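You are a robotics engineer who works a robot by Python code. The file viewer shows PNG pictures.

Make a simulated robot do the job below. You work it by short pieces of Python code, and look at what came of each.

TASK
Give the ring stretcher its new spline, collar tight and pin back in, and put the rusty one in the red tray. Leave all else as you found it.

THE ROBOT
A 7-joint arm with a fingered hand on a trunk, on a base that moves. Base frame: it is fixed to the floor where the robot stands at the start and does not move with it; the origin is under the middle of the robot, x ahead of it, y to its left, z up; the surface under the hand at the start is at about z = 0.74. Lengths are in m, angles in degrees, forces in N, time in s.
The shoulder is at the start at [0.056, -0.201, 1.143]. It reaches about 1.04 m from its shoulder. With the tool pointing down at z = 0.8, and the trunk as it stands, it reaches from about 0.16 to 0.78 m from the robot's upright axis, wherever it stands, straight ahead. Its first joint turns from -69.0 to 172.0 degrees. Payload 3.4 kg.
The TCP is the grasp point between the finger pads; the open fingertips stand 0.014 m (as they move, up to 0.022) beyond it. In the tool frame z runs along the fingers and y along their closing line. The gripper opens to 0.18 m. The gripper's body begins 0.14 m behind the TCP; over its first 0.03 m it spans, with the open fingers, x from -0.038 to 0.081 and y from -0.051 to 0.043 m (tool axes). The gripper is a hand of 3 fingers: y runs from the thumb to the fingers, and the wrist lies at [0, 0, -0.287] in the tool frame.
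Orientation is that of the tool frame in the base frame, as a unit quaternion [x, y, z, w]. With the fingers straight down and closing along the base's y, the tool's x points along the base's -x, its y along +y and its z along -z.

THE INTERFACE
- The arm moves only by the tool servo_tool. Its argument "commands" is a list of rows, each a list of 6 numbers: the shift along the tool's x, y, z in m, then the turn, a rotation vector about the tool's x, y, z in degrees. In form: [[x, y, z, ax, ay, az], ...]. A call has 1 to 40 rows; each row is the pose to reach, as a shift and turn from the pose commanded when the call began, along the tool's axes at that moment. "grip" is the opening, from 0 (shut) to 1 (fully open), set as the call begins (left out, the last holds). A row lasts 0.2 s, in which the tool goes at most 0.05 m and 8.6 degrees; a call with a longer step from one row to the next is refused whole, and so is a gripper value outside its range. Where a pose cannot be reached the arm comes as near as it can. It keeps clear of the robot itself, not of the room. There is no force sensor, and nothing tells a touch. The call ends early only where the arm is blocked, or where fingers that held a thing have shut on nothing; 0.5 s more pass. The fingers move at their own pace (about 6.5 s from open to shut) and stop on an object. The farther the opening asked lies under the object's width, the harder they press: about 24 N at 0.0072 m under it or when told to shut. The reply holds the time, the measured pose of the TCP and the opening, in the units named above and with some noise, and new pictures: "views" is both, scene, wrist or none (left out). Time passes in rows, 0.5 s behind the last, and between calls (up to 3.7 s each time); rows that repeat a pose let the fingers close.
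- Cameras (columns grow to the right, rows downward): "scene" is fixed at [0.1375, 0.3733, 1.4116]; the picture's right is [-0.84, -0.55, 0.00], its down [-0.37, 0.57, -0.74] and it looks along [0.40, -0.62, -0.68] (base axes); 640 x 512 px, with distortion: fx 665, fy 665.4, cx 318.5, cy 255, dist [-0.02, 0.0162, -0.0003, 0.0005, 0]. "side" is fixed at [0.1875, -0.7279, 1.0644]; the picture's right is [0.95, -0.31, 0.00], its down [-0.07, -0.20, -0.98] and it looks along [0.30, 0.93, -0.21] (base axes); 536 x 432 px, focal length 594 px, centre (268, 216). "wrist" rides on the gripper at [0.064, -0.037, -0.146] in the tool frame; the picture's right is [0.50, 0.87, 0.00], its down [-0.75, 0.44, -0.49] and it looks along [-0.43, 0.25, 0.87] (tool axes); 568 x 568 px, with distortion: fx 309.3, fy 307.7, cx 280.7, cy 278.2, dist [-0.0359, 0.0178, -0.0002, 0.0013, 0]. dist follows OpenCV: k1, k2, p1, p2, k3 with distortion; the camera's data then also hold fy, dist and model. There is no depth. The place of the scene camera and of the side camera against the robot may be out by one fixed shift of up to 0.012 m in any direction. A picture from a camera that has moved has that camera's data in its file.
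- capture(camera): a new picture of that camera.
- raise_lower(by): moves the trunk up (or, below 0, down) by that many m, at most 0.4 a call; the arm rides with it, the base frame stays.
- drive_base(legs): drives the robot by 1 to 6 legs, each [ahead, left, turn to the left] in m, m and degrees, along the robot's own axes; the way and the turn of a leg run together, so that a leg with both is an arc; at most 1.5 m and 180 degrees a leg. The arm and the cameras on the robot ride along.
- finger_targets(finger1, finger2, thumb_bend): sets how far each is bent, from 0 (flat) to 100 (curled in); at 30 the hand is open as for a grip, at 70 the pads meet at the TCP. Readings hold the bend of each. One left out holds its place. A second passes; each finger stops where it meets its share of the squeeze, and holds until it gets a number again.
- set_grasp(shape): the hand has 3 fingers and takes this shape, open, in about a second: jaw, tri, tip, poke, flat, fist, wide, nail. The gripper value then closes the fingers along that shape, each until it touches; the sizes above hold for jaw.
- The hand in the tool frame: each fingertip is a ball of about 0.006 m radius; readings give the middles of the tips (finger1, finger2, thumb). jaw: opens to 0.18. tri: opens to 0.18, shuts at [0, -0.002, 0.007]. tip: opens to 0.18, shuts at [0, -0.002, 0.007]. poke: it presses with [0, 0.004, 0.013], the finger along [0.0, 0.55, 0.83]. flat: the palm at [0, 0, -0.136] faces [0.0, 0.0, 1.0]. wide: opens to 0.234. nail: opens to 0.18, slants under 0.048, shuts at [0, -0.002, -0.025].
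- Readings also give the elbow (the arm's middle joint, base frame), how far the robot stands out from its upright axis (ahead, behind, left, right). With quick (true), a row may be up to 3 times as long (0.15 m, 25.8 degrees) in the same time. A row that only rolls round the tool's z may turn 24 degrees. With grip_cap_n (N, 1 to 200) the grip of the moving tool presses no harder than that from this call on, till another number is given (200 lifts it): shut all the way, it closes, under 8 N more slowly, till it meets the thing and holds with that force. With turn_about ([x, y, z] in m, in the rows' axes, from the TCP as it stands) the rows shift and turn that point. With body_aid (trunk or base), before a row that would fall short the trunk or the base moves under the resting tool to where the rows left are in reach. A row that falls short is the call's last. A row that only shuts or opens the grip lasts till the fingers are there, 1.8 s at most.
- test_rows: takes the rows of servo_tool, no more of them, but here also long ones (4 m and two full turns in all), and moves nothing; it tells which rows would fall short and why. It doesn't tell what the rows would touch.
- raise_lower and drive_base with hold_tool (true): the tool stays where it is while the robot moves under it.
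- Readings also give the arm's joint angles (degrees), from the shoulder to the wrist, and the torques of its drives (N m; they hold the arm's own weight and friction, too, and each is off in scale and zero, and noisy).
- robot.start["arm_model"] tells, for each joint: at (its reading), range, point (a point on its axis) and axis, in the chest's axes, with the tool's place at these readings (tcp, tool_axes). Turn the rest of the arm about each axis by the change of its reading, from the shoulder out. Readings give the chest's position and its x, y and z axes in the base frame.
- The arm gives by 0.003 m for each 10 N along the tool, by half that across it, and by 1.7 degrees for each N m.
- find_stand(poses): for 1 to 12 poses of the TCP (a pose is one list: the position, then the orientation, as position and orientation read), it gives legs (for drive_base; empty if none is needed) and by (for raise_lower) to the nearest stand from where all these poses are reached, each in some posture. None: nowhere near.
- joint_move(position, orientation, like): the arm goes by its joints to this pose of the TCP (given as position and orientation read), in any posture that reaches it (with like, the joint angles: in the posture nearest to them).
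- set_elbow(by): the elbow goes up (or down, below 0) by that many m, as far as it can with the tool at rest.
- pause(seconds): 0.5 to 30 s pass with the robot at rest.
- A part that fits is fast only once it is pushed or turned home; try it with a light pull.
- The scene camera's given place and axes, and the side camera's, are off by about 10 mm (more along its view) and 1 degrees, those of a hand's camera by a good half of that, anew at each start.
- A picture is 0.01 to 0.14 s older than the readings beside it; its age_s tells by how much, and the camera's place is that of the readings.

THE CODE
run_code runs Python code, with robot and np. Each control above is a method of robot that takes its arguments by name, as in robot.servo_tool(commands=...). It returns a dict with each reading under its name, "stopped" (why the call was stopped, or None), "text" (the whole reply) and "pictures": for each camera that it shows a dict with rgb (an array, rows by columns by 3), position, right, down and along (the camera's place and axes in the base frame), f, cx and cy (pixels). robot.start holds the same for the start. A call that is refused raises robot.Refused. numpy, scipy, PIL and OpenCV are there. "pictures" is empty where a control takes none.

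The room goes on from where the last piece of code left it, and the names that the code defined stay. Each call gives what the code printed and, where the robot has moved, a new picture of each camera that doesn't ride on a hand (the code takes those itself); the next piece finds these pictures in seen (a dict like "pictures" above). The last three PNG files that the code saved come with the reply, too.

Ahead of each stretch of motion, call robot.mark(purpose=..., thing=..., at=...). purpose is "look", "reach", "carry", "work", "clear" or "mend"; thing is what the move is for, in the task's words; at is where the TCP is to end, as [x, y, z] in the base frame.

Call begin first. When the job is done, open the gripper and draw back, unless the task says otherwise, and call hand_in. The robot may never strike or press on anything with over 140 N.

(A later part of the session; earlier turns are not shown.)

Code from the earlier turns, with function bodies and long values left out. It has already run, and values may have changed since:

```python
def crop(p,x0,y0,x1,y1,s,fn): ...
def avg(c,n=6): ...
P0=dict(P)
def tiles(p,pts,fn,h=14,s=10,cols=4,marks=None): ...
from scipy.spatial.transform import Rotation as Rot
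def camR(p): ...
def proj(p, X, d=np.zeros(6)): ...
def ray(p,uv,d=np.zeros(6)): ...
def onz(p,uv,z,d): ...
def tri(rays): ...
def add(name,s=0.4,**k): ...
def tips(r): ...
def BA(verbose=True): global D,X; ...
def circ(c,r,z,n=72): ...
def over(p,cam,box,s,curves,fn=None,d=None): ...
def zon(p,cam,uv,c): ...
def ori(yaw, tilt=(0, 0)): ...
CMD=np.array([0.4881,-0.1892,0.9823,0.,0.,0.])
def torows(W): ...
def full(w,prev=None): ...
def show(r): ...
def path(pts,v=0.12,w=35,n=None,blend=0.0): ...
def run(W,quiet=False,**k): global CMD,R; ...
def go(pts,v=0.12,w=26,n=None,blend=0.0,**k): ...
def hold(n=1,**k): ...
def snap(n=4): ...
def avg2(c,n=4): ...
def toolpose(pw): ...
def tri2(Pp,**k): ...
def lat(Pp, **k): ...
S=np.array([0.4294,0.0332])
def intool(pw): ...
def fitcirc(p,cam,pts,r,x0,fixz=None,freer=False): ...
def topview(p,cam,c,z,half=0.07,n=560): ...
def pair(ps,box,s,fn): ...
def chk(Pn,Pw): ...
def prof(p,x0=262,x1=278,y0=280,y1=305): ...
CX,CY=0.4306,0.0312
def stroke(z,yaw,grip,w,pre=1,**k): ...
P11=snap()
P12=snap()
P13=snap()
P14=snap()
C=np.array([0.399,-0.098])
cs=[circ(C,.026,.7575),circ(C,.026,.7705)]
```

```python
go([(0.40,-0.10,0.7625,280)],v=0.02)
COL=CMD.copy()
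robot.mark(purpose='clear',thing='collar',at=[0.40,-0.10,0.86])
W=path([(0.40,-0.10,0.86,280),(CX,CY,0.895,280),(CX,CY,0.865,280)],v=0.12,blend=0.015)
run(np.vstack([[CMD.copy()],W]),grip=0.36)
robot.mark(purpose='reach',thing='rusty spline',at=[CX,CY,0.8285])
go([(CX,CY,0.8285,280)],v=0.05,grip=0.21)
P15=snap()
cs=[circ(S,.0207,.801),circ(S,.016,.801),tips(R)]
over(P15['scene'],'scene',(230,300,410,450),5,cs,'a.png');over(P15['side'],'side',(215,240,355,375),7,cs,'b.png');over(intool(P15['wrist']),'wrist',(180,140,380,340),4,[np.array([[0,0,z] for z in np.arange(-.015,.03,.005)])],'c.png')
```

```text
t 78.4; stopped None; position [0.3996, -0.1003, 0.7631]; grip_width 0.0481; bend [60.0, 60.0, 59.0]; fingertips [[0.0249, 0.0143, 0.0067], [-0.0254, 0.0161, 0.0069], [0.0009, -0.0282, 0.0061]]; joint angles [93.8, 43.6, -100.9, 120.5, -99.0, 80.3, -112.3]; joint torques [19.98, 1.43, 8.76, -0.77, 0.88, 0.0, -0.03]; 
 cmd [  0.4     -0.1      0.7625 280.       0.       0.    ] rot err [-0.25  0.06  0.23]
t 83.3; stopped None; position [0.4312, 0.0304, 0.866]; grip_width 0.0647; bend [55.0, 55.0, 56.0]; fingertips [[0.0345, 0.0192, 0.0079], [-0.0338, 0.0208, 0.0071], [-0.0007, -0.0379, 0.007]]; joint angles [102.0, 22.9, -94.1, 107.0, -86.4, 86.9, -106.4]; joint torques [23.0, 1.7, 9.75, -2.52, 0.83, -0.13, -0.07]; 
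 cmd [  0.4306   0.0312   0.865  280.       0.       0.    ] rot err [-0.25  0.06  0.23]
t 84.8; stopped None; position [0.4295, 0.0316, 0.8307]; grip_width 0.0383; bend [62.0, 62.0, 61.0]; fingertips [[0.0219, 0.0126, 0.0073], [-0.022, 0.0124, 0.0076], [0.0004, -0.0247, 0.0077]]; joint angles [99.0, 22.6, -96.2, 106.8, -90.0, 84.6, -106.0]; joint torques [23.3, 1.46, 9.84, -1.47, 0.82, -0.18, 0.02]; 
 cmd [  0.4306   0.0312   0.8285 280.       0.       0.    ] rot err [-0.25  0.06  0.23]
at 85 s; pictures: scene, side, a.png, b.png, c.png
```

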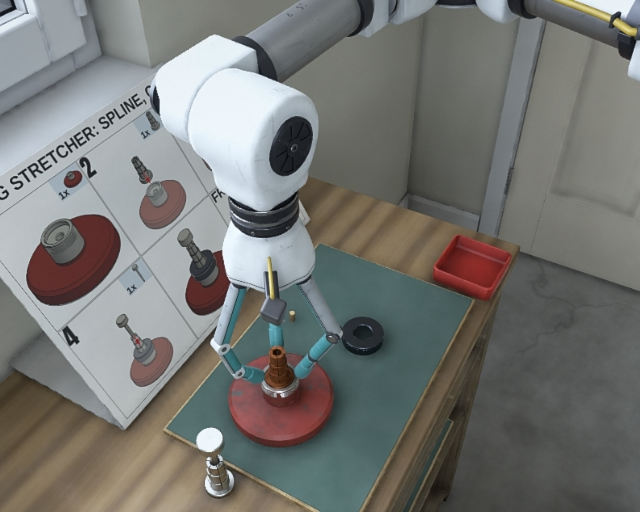

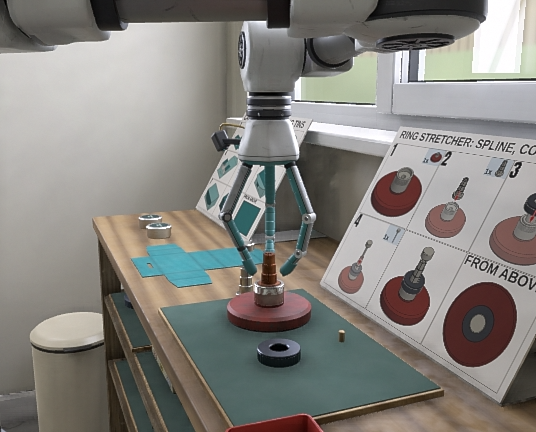

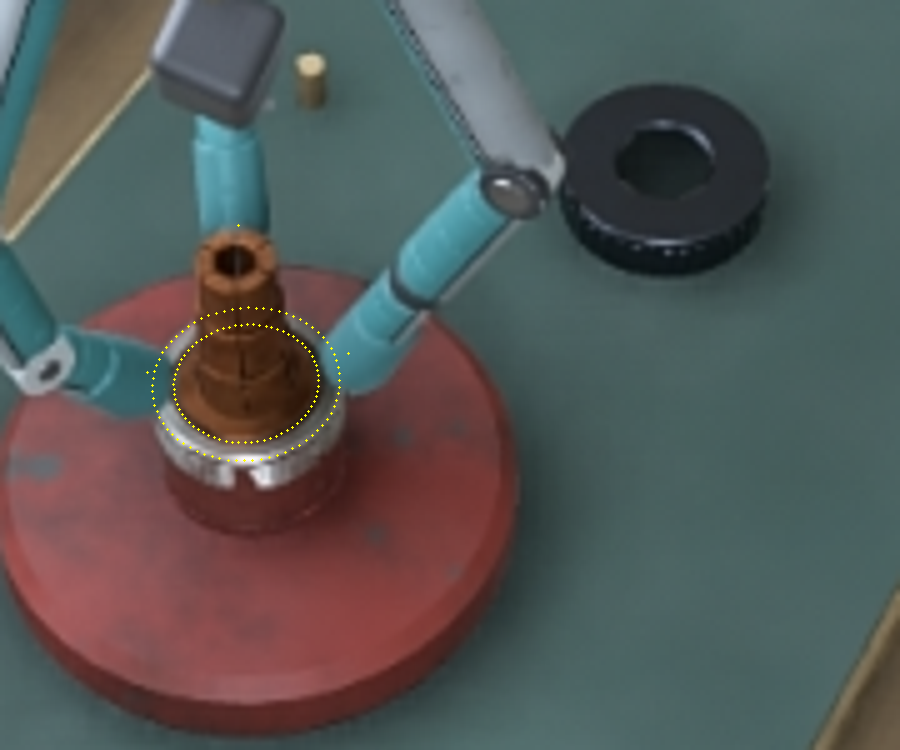

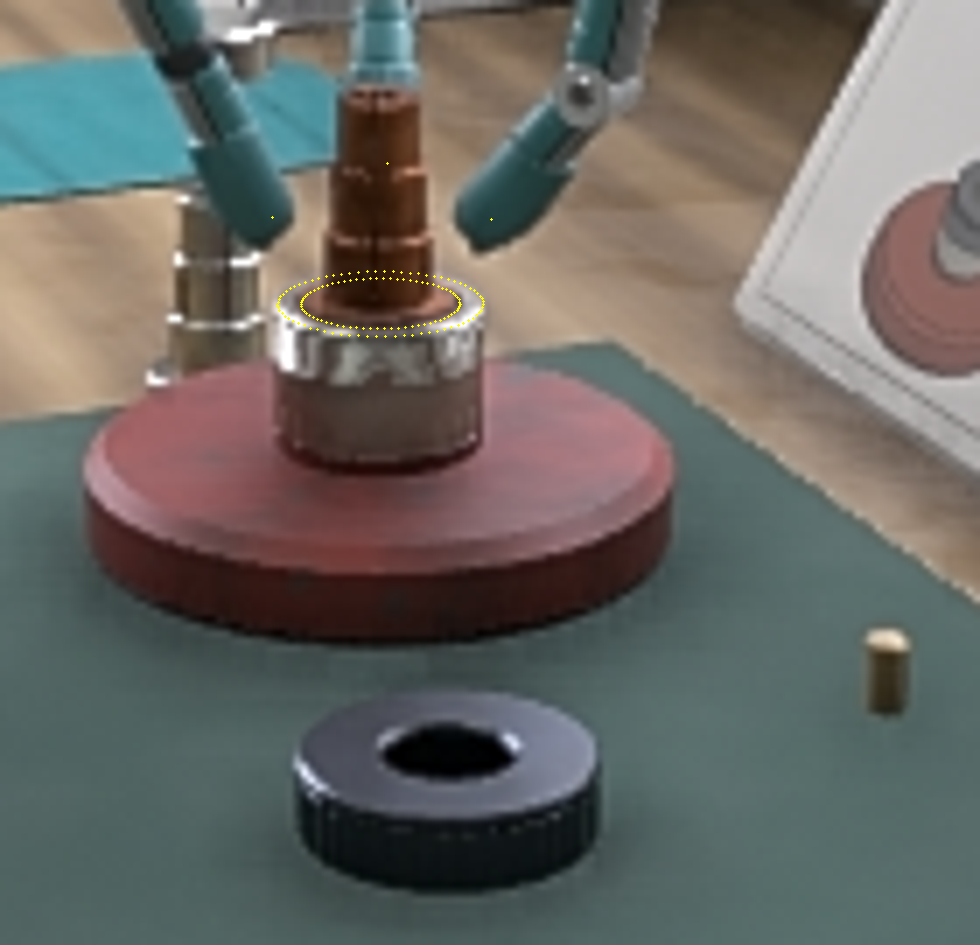

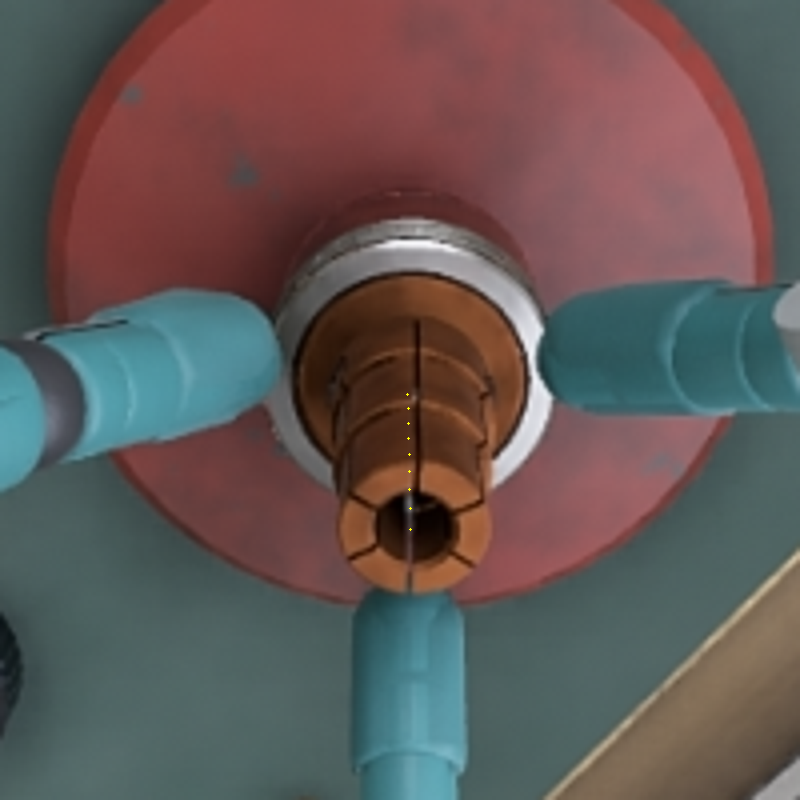

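```python
def rect(c,a,b,ang,z):
    t=np.linspace(-1,1,25); q=np.r_[np.c_[t*a,t*0+b],np.c_[t*a,t*0-b],np.c_[t*0+a,t*b],np.c_[t*0-a,t*b]]
    Rz=Rot.from_euler('z',ang,degrees=True).as_matrix()[:2,:2]; return np.c_[q@Rz.T+c,np.full(len(q),z)]
TR=np.array([0.337,-0.291])
cs=[rect(TR,.043,.043,4,.765),rect(TR,.038,.038,4,.745)]
over(P15['scene'],'scene',(420,220,530,320),8,cs,'a.png');over(P15['side'],'side',(210,390,340,432),8,cs,'b.png');over(P14['wrist'],'wrist',(40,310,160,460),6,cs,'c.png')
```

```text
at 85 s; pictures: a.png, b.png, c.png
```

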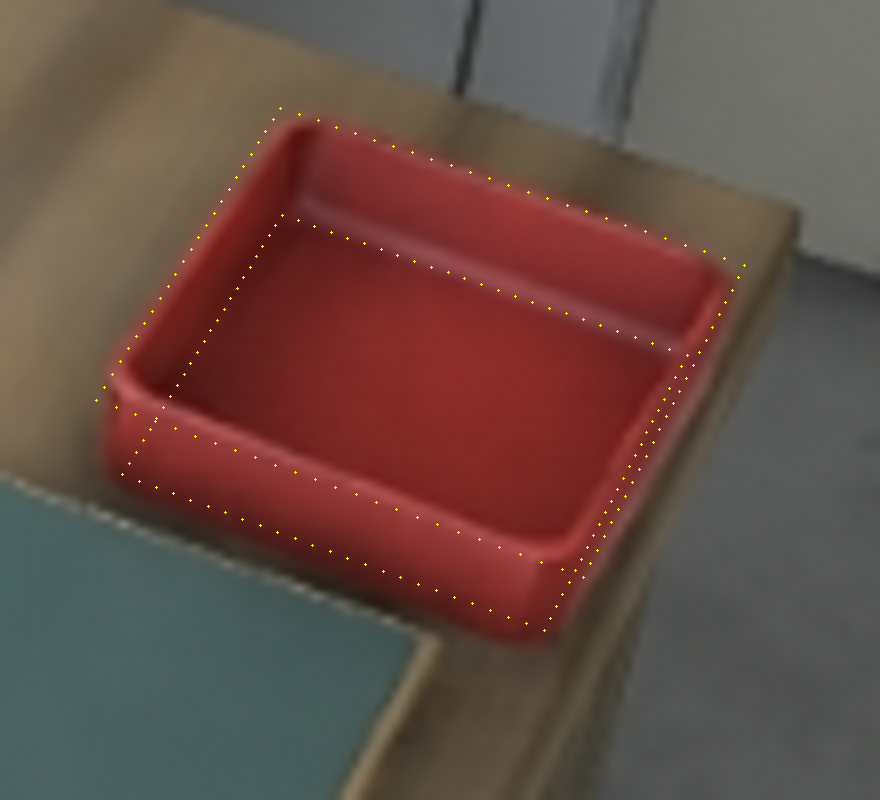

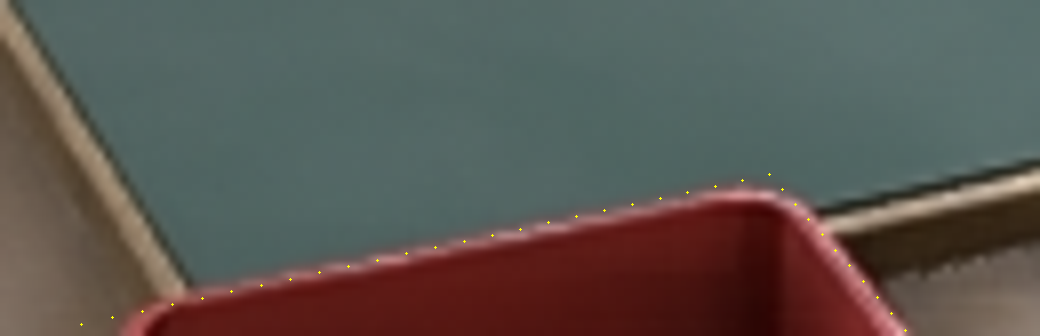

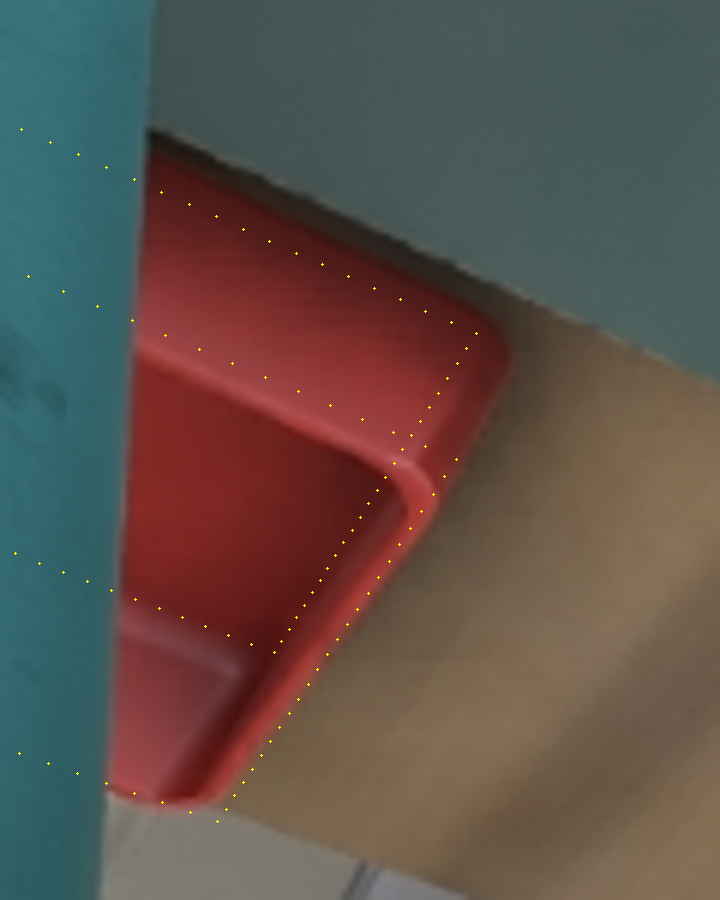

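```python
hold(1,grip=0,grip_cap_n=15)
robot.mark(purpose='carry',thing='rusty spline',at=[0.337,-0.292,0.777])
go([(CX,CY,0.852,280)],v=0.04)
P16=snap(2)
over(P16['scene'],'scene',(230,300,350,450),6,[],'a.png');over(P16['side'],'side',(225,215,315,335),7,[],'b.png');over(intool(P16['wrist']),'wrist',(180,140,380,340),4,[np.array([[0,0,z] for z in np.arange(-.015,.03,.005)])],'c.png')
print(robot.test_rows(commands=torows(path([(0.337,-0.292,0.84,280),(0.337,-0.292,0.781,280)],v=0.13,blend=0.015)))['text'])
```

```text
t 86.8; stopped None; position [0.429, 0.0313, 0.8288]; grip_width 0.0165; bend [66.0, 67.0, 66.0]; fingertips [[0.0132, 0.0067, 0.0079], [-0.0126, 0.0063, 0.0077], [-0.0005, -0.0114, 0.006]]; joint angles [99.0, 22.7, -96.2, 107.0, -90.0, 84.6, -106.0]; joint torques [23.4, 0.84, 10.33, -2.11, 1.0, -0.02, 0.08]; 
 cmd [  0.4306   0.0312   0.8285 280.       0.       0.    ] rot err [-0.25  0.06  0.23]
t 88.4; stopped None; position [0.4296, 0.0322, 0.8521]; grip_width 0.0109; bend [70.0, 70.0, 69.0]; fingertips [[0.0062, 0.0008, 0.0049], [-0.0039, 0.0042, 0.0052], [0.0009, -0.0017, 0.0025]]; joint angles [100.7, 22.8, -94.6, 106.9, -87.8, 86.3, -106.2]; joint torques [23.51, 1.53, 9.84, -2.9, 0.83, -0.07, 0.01]; 
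 cmd [  0.4306   0.0312   0.852  280.       0.       0.    ] rot err [-0.25  0.06  0.23]
every row is in reach
fingertips at the last pose, as now bent (base frame): [[0.339, -0.285, 0.774], [0.341, -0.297, 0.774], [0.33, -0.293, 0.774]]
at 89 s; pictures: scene, side, a.png, b.png, c.png
```

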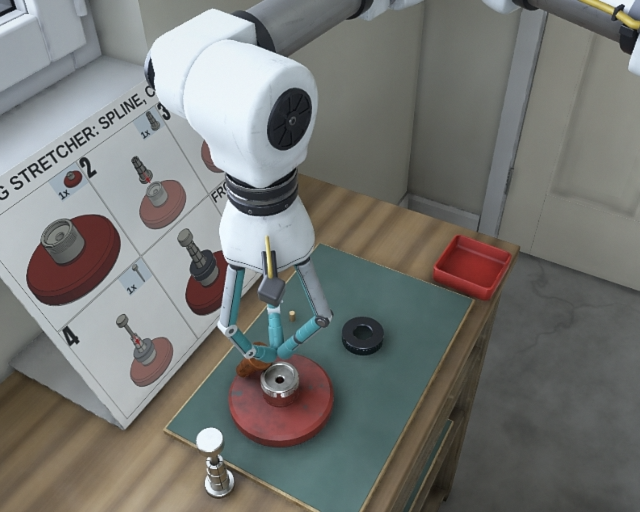

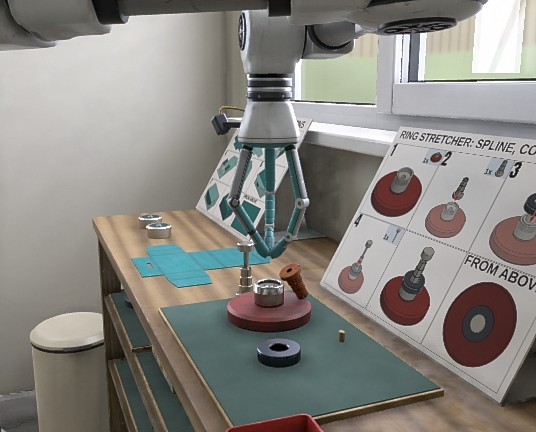

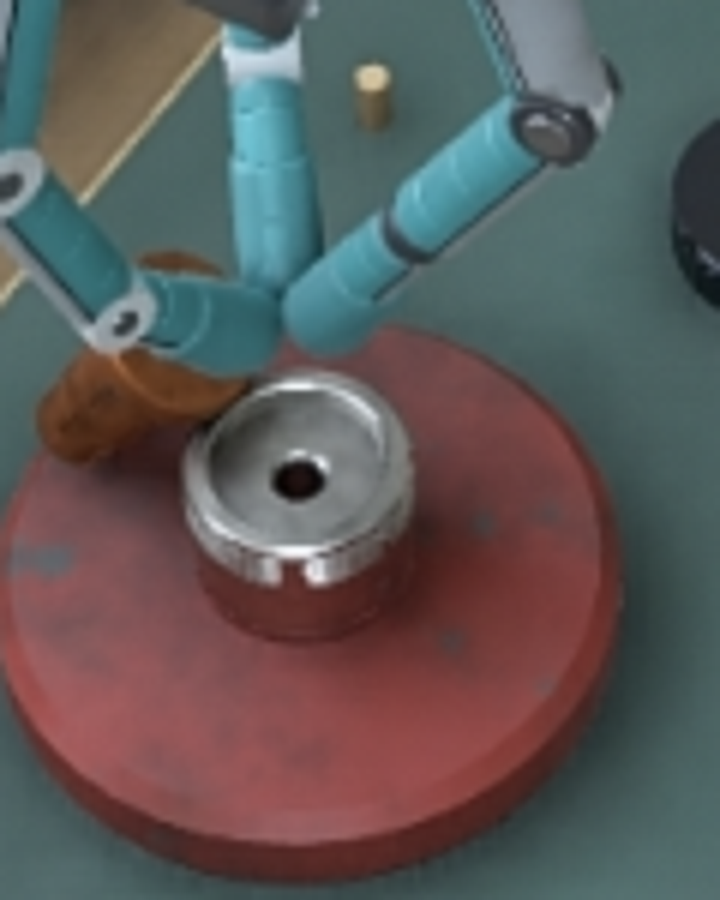

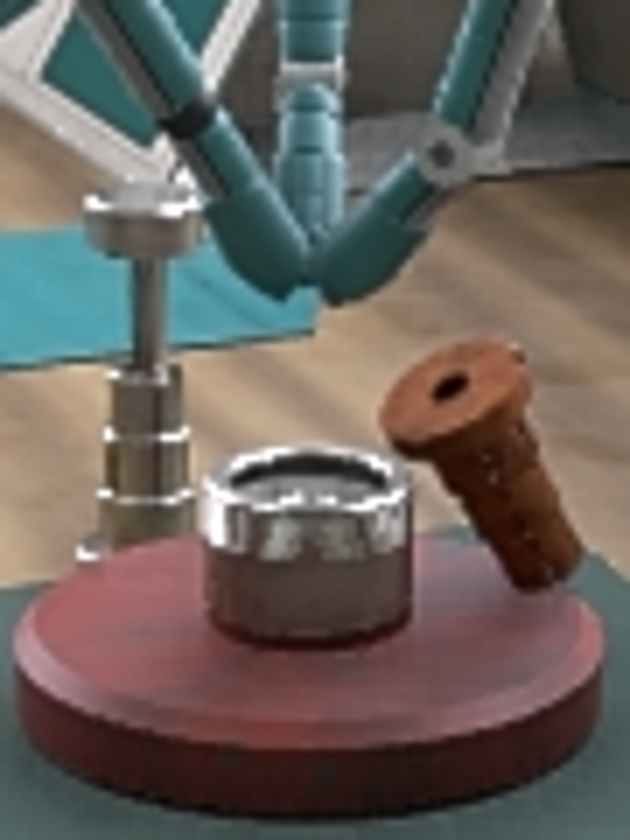

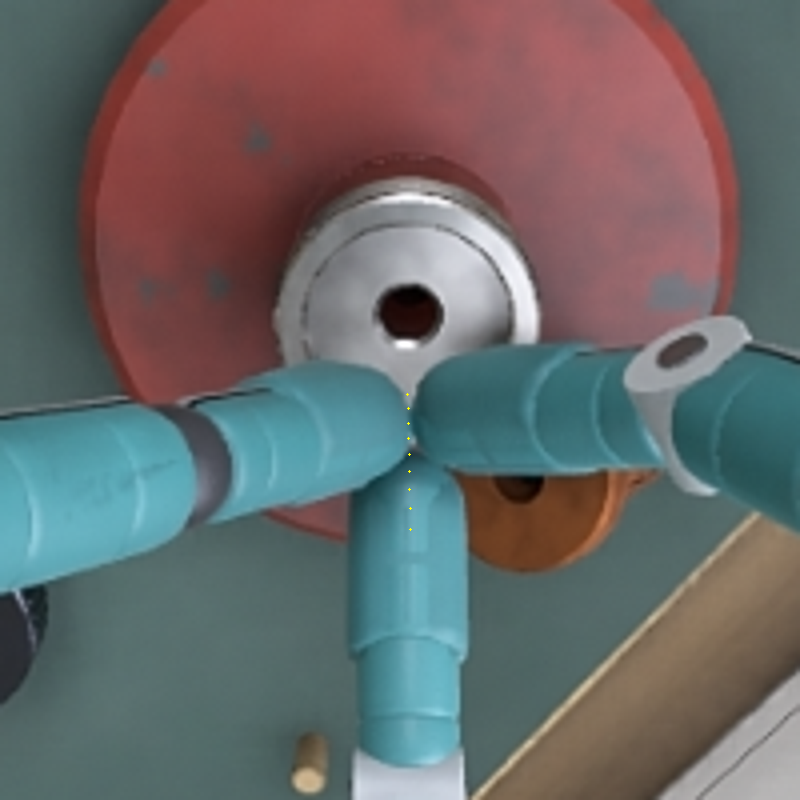

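```python
print(R['text'])
P17=snap(6)
over(P17['scene'],'scene',(220,330,320,420),10,[],'a.png');over(P17['side'],'side',(245,245,325,325),12,[],'b.png');over(P17['wrist'],'wrist',(230,170,400,330),6,[],'c.png')
```

```text
t: 88.4
position: [0.4296, 0.0322, 0.8521]
orientation: [0.641, 0.767, -0.002, 0.001]
grip_width: 0.0109
shape: jaw
bend: [70.0, 70.0, 69.0]
fingertips: [[0.0062, 0.0008, 0.0049], [-0.0039, 0.0042, 0.0052], [0.0009, -0.0017, 0.0025]]
joint angles: [100.7, 22.8, -94.6, 106.9, -87.8, 86.3, -106.2]
joint torques: [23.51, 1.53, 9.84, -2.9, 0.83, -0.07, 0.01]
elbow: [0.4238, -0.3203, 1.1646]
joints allow a turn about the tool's z of: [280.0, -60.0]
trunk travel left (down, up): [-0.252, 0.291]
robot x, y, heading: [-0.0014, -0.0003, -0.1]
stands out: [0.538, 0.256, 0.238, 0.386]
chest position: [0.0405, -0.003, 1.1471]
chest axes: [[0.9922, 0.0003, -0.1245], [0.0, 1.0, 0.0026], [0.1245, -0.0026, 0.9922]]
at 89 s; pictures: a.png, b.png, c.png
```

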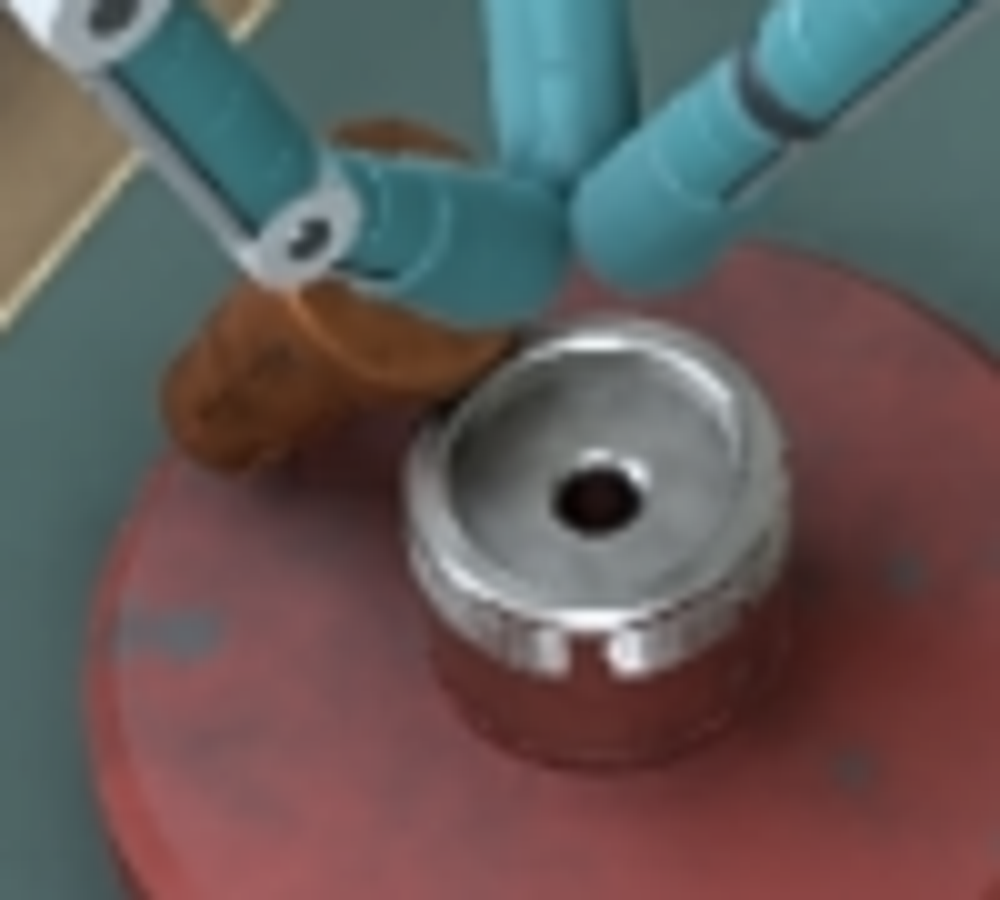

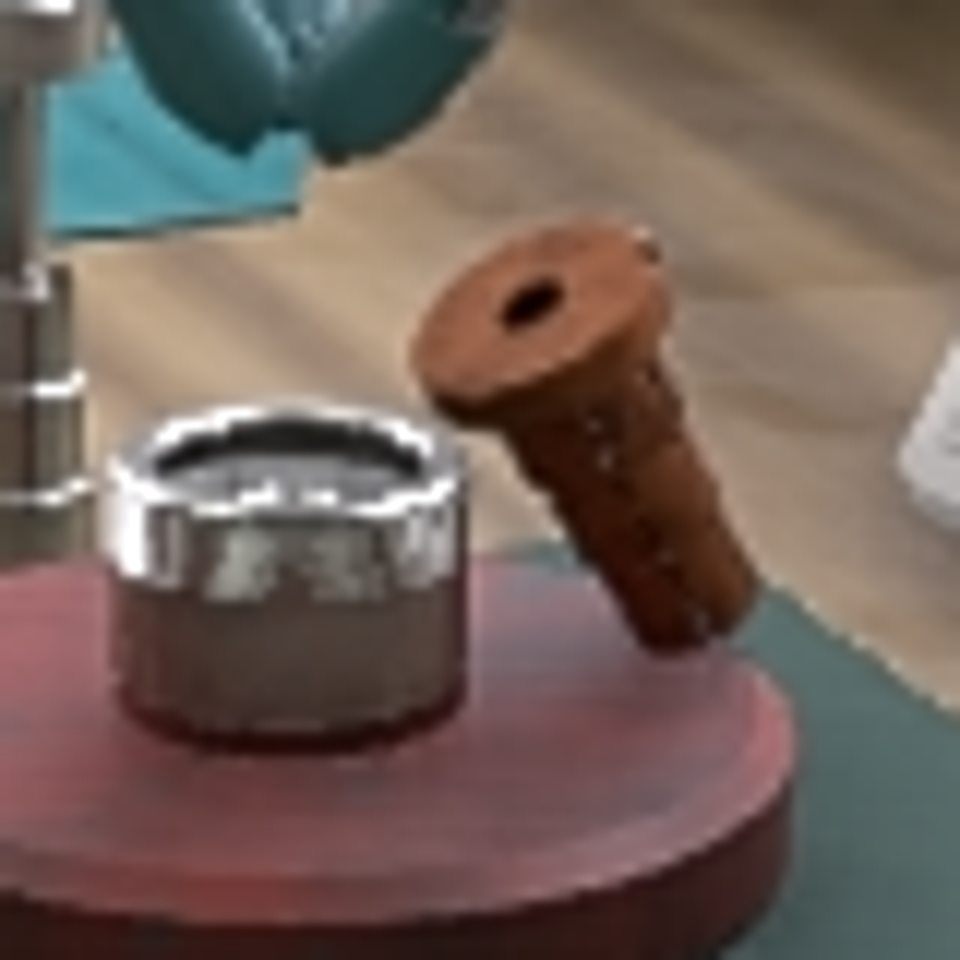

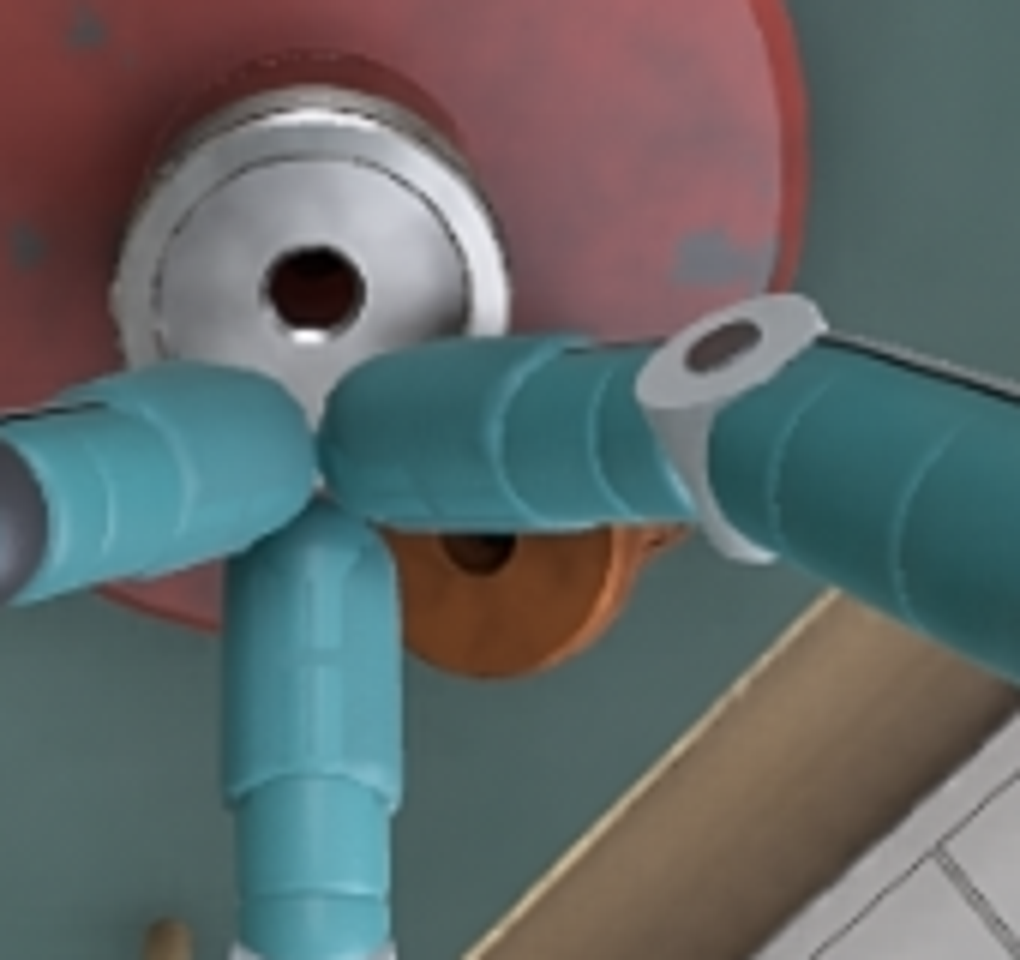

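```python
robot.mark(purpose='mend',thing='rusty spline',at=[CX,CY,0.852])
R=robot.pause(seconds=2.0); show(R)
P17=snap(4)
over(P17['wrist'],'wrist',(0,0,568,568),2,[],'c.png')
```

```text
t 90.7; stopped None; position [0.4295, 0.0321, 0.8519]; grip_width 0.0003; bend [70.0, 70.0, 70.0]; fingertips [[0.0053, 0.0025, 0.0082], [-0.006, 0.0025, 0.0083], [0.0003, -0.0056, 0.0074]]; joint angles [100.7, 22.8, -94.6, 106.9, -87.8, 86.3, -106.2]; joint torques [23.18, 1.47, 10.3, -2.56, 0.89, -0.04, -0.06]; 
 cmd [  0.4306   0.0312   0.852  280.       0.       0.    ] rot err [-0.25  0.06  0.23]
at 91 s; pictures: scene, side, c.png
```

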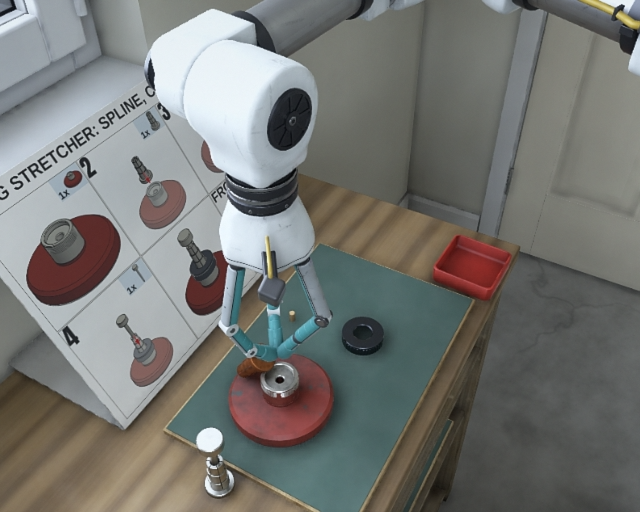

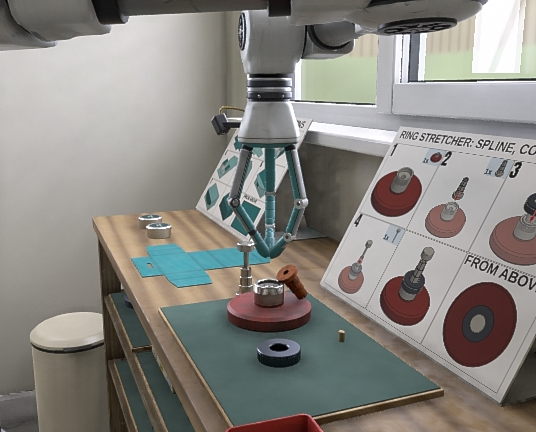

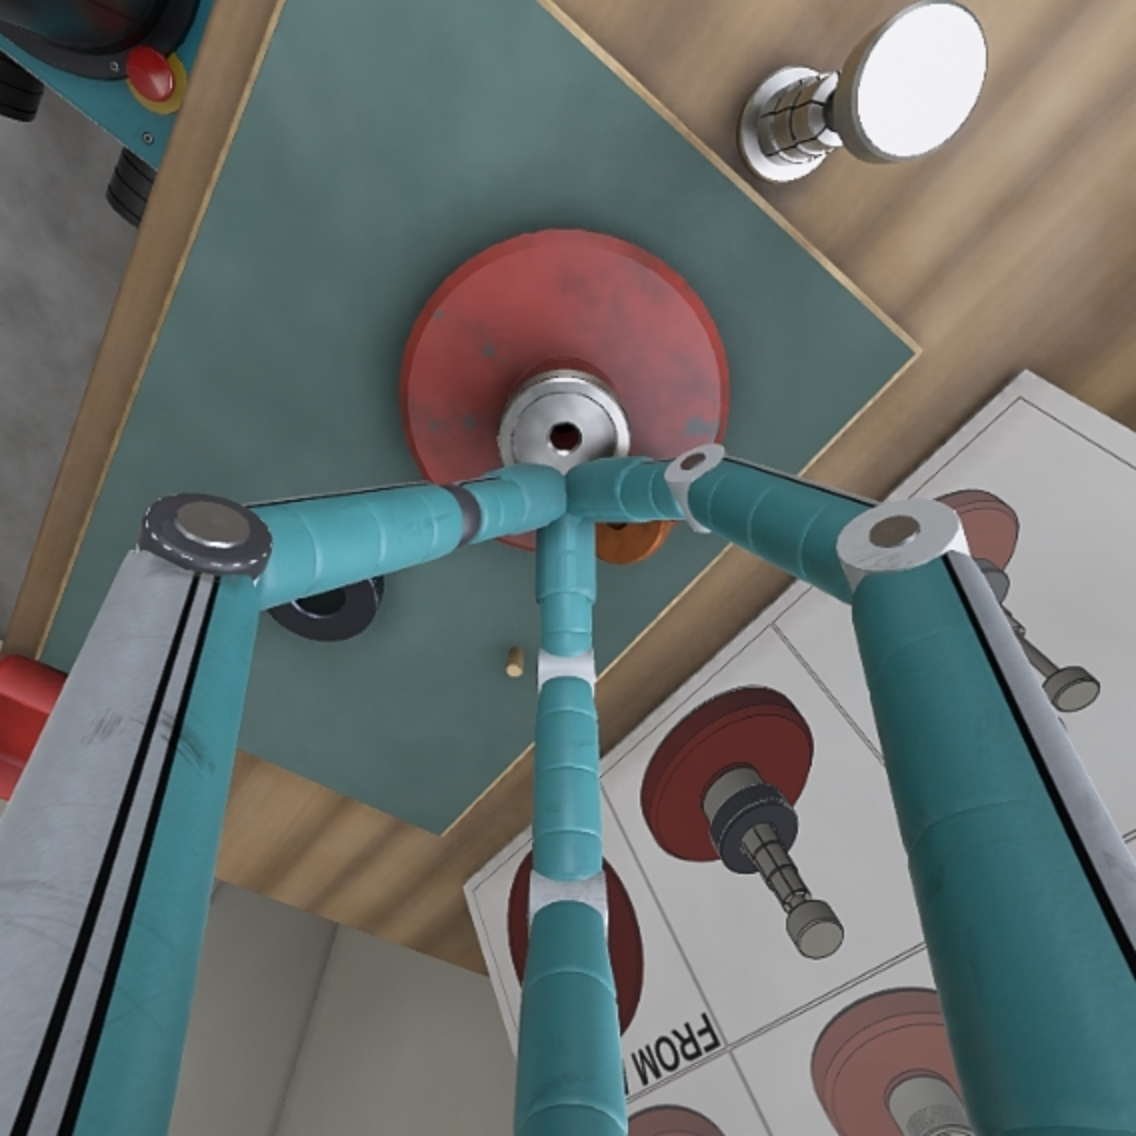

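```python
def circ3(c,a,r,n=48):
    a=np.array(a)/np.linalg.norm(a); u=np.cross(a,[0.1,1,0.05]); u/=np.linalg.norm(u); v=np.cross(a,u); t=np.linspace(0,2*np.pi,n,endpoint=False)
    return np.array(c)+r*(np.outer(np.cos(t),u)+np.outer(np.sin(t),v))
def spl(F,a):
    a=np.array(a)/np.linalg.norm(a)
    return [circ3(F+a*h,a,r) for h,r in [(0,.016),(0,.0043),(.004,.016),(.0187,.0107),(.0333,.0092),(.048,.0078)]]
over(P17['scene'],'scene',(220,330,320,420),10,[],'a.png');over(P17['side'],'side',(245,245,325,325),12,[],'b.png');over(P17['wrist'],'wrist',(230,170,400,330),6,[circ(S,.0207,.801),circ(S,.004,.797)],'c.png')
```

```text
at 91 s; pictures: a.png, b.png, c.png
```

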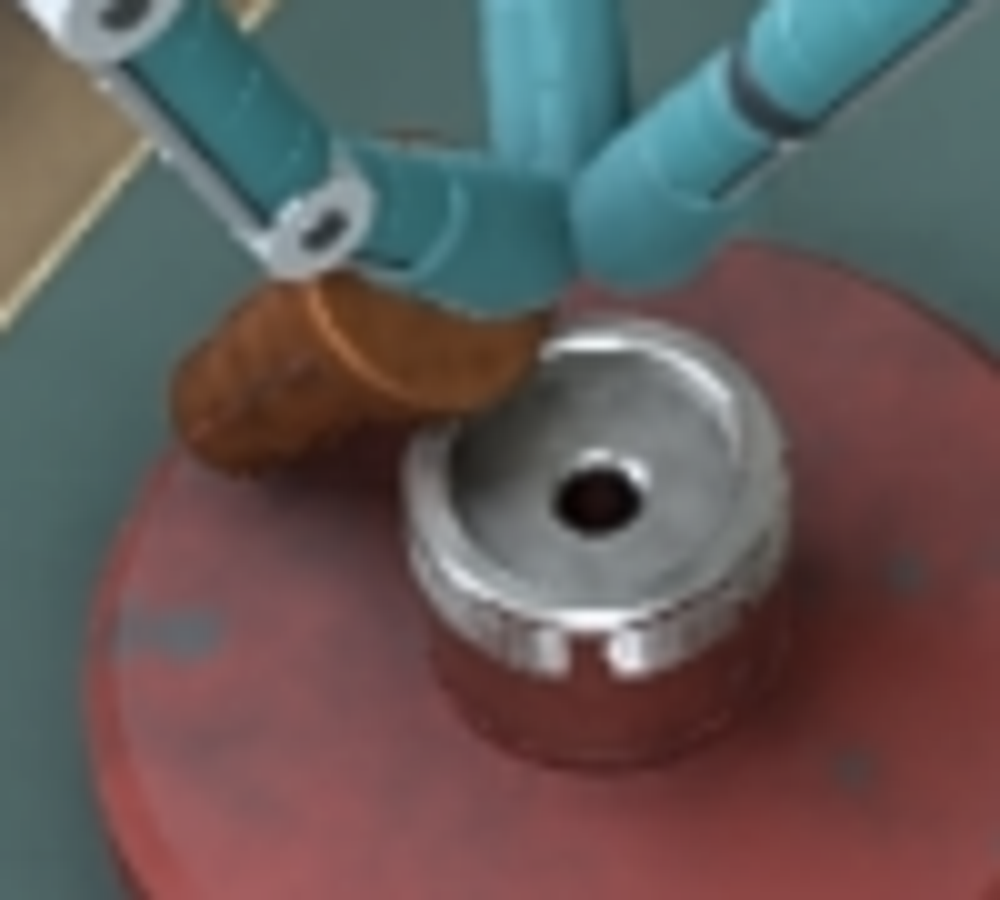

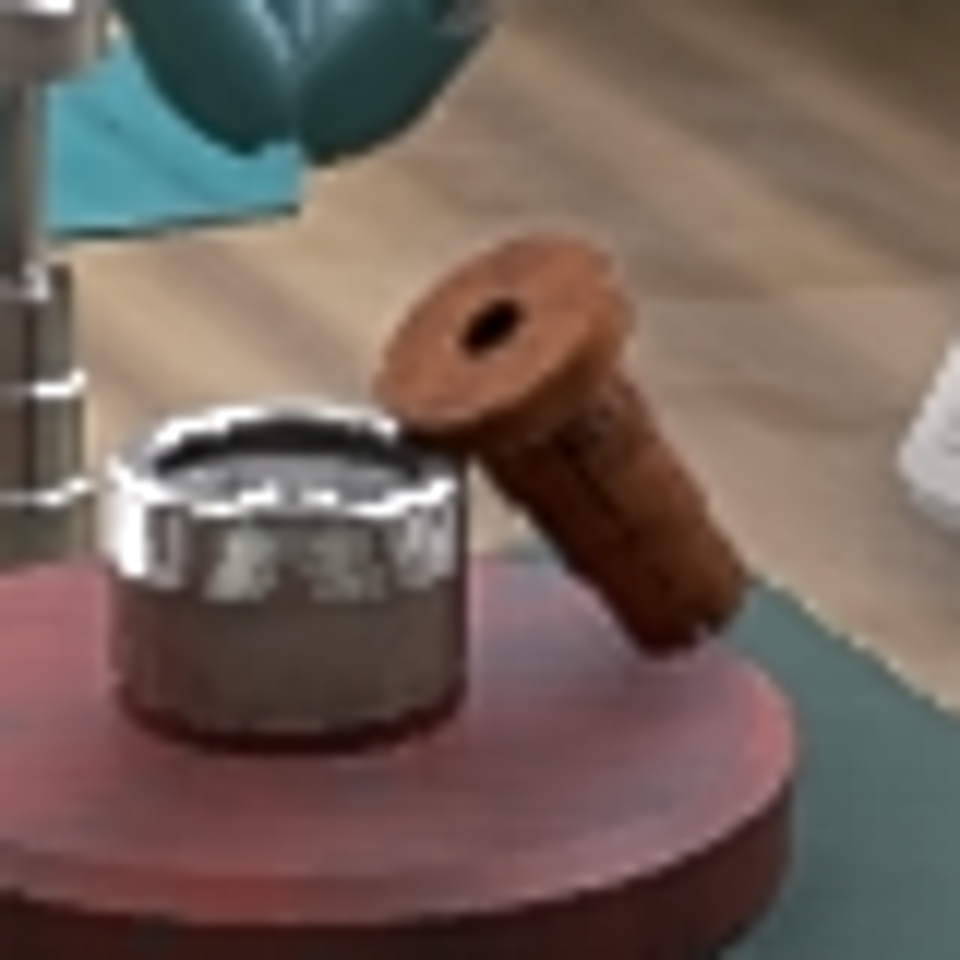

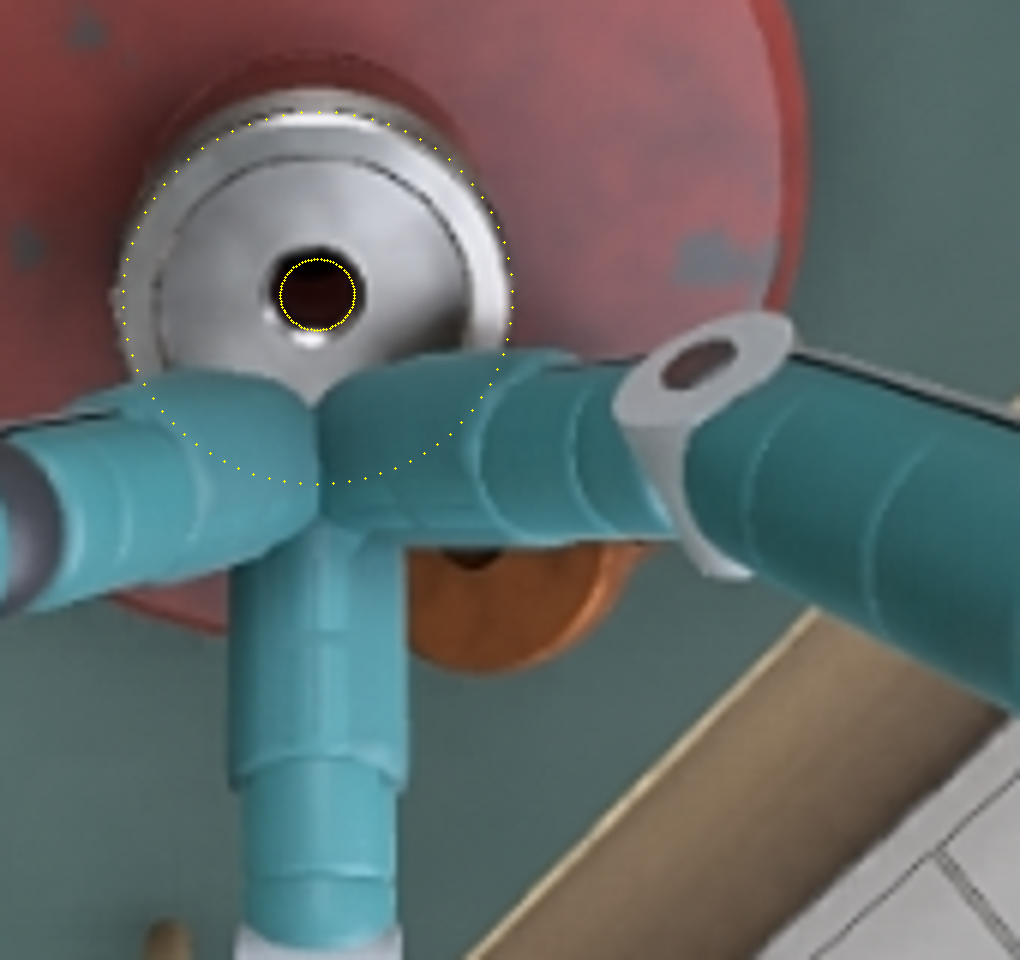

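```python
F,e=tri2(P17,scene=(220+432/10,330+275/10),side=(245+490/12,245+326/12),wrist=(230+468/6,170+537/6)); print(F,e)
Tp,e=tri2(P17,scene=(220+240/10,330+405/10),side=(245+694/12,245+612/12)); print(Tp,e,np.linalg.norm(Tp-F))
a=(Tp-F)/np.linalg.norm(Tp-F); print(a,np.degrees(np.arccos(-a[2])),np.degrees(np.arctan2(a[1],a[0])))
cs=spl(F,a)
over(P17['scene'],'scene',(220,330,320,420),8,cs,'a.png');over(P17['side'],'side',(245,245,325,325),10,cs,'b.png');over(P17['wrist'],'wrist',(260,210,360,310),6,cs,'c.png')
```

```text
[0.45302783 0.02933108 0.81617862] [1.26, 0.46, 1.53]
[0.48061144 0.03451754 0.77618657] [0.03, 0.03] 0.04885814798063444
[ 0.56456523  0.10615346 -0.81853378] 35.06171258202306 10.64881712689681
at 91 s; pictures: a.png, b.png, c.png
```

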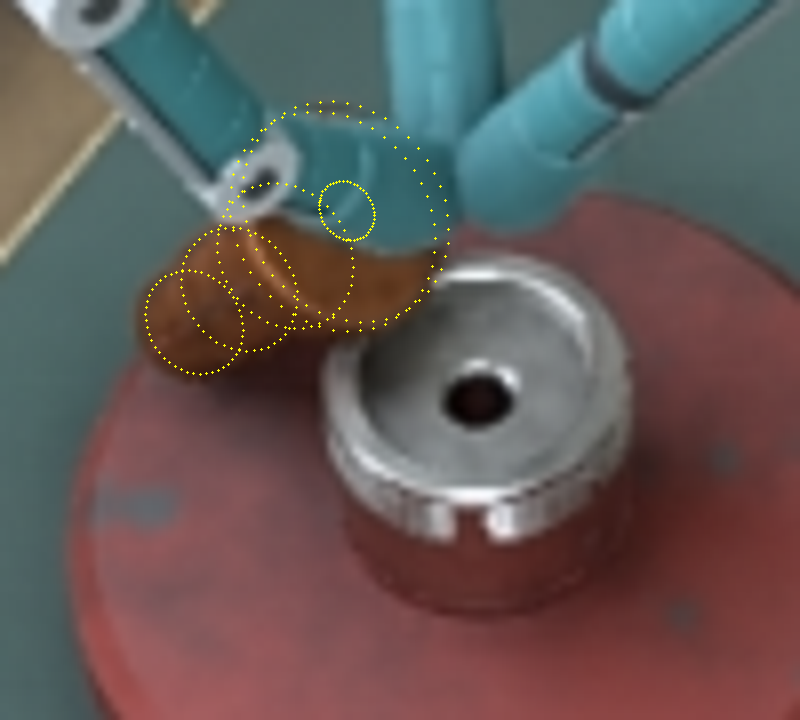

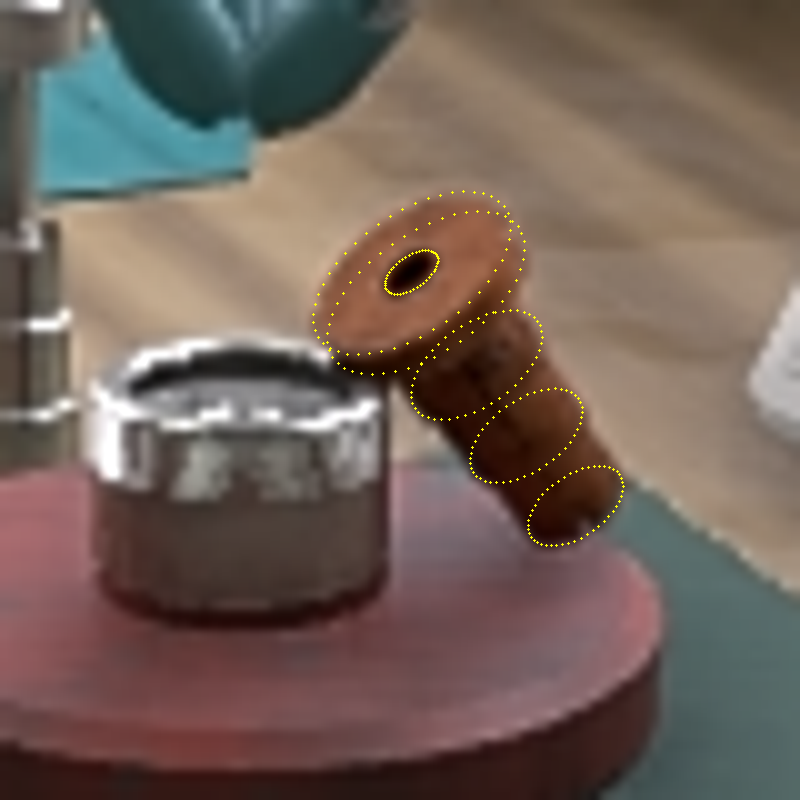

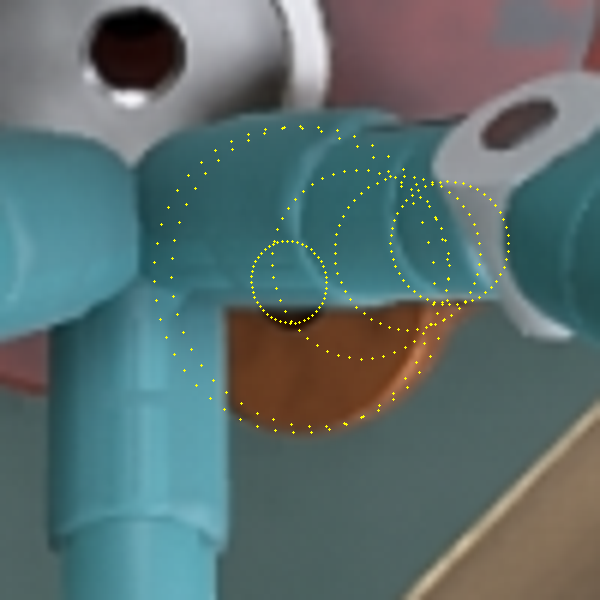

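```python
F=np.array([0.4530,0.0295,0.8160]); Tp=np.array([0.4810,0.0350,0.7766]); a=(Tp-F)/np.linalg.norm(Tp-F)
def fingerpts(w):
    ang=np.radians(50-210*w); t=np.linspace(0,.04,17); out=[]
    for az in (30,150,270):
        r=w/2+.006+t*np.sin(ang); out.append(np.c_[r*np.cos(np.radians(az)),r*np.sin(np.radians(az)),.007-t*np.cos(ang)])
    return np.array(out)
def dcyl(p,c,ax,r,h0,h1):
    d=p-c; h=d@ax; rr=np.linalg.norm(d-h[...,None]*ax,axis=-1)
    a1=rr-r; a2=np.maximum(h0-h,h-h1)
    return np.where((a1>0)&(a2>0),np.hypot(a1,a2),np.maximum(a1,a2))
def dneck(p): return dcyl(p,np.r_[S,0],np.array([0,0,1.]),.0212,.77,.801)-.007
def dbase(p): return p[...,2]-.771-.007
def dfl(p): return dcyl(p,F,a,.016,0,.004)-.007
def dbody(p): return np.minimum.reduce([dcyl(p,F,a,.0107,.004,.0187),dcyl(p,F,a,.0092,.0187,.0333),dcyl(p,F,a,.0078,.0333,.048)])-.0065
def gp(tl,az,yaw,h):
    tv=(tl*np.sin(np.radians(az)),-tl*np.cos(np.radians(az))); Rg=ori(yaw,tv); zt=Rg.apply([0,0,1])
    return F+a*h-.007*zt,Rg,zt,tv
for tl in (15,22,29,36):
  for h in (.013,.016,.024):
    best=None
    for az in (0,6,11):
      for yaw in range(316,345,3):
        p,Rg,zt,tv=gp(tl,az,yaw,h)
        cl=np.array([p+Rg.apply(fingerpts(w).reshape(-1,3)) for w in np.linspace(.0205 if h<.018 else .0175,.056,10)])
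        ap=np.array([cl[-1]-zt*s for s in np.linspace(0,.05,20)])
        v=(min(dneck(cl).min(),dneck(ap).min()),az,yaw,dfl(ap).min(),dfl(cl).min(),dbase(cl).min())
        if best is None or v[0]>best[0]: best=v
    print(tl,h,'neck %.1f az %d yaw %d flange appr %.1f closed %.1f base %.1f'%(best[0]*1e3,best[1],best[2],best[3]*1e3,best[4]*1e3,best[5]*1e3))
```

```text
15 0.013 neck -0.8 az 11 yaw 328 flange appr 8.4 closed -4.4 base 21.5
15 0.016 neck 0.0 az 11 yaw 328 flange appr 7.8 closed -2.8 base 19.0
15 0.024 neck 3.2 az 6 yaw 328 flange appr 5.8 closed 0.3 base 13.1
22 0.013 neck -0.9 az 11 yaw 328 flange appr 9.1 closed -3.2 base 18.8
22 0.016 neck -0.1 az 11 yaw 328 flange appr 8.7 closed -1.4 base 16.4
22 0.024 neck 2.7 az 0 yaw 328 flange appr 6.3 closed 1.1 base 11.8
29 0.013 neck -0.9 az 11 yaw 328 flange appr 10.0 closed -1.8 base 16.2
29 0.016 neck -0.2 az 11 yaw 325 flange appr 9.7 closed 0.1 base 13.2
29 0.024 neck 2.4 az 0 yaw 328 flange appr 7.5 closed 2.6 base 9.8
36 0.013 neck -0.9 az 11 yaw 325 flange appr 11.0 closed -0.3 base 13.1
36 0.016 neck -0.0 az 11 yaw 325 flange appr 11.0 closed 1.8 base 10.7
36 0.024 neck 2.3 az 0 yaw 328 flange appr 9.0 closed 4.3 base 8.0
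at 91 s; pictures: none, as the robot has not moved
```

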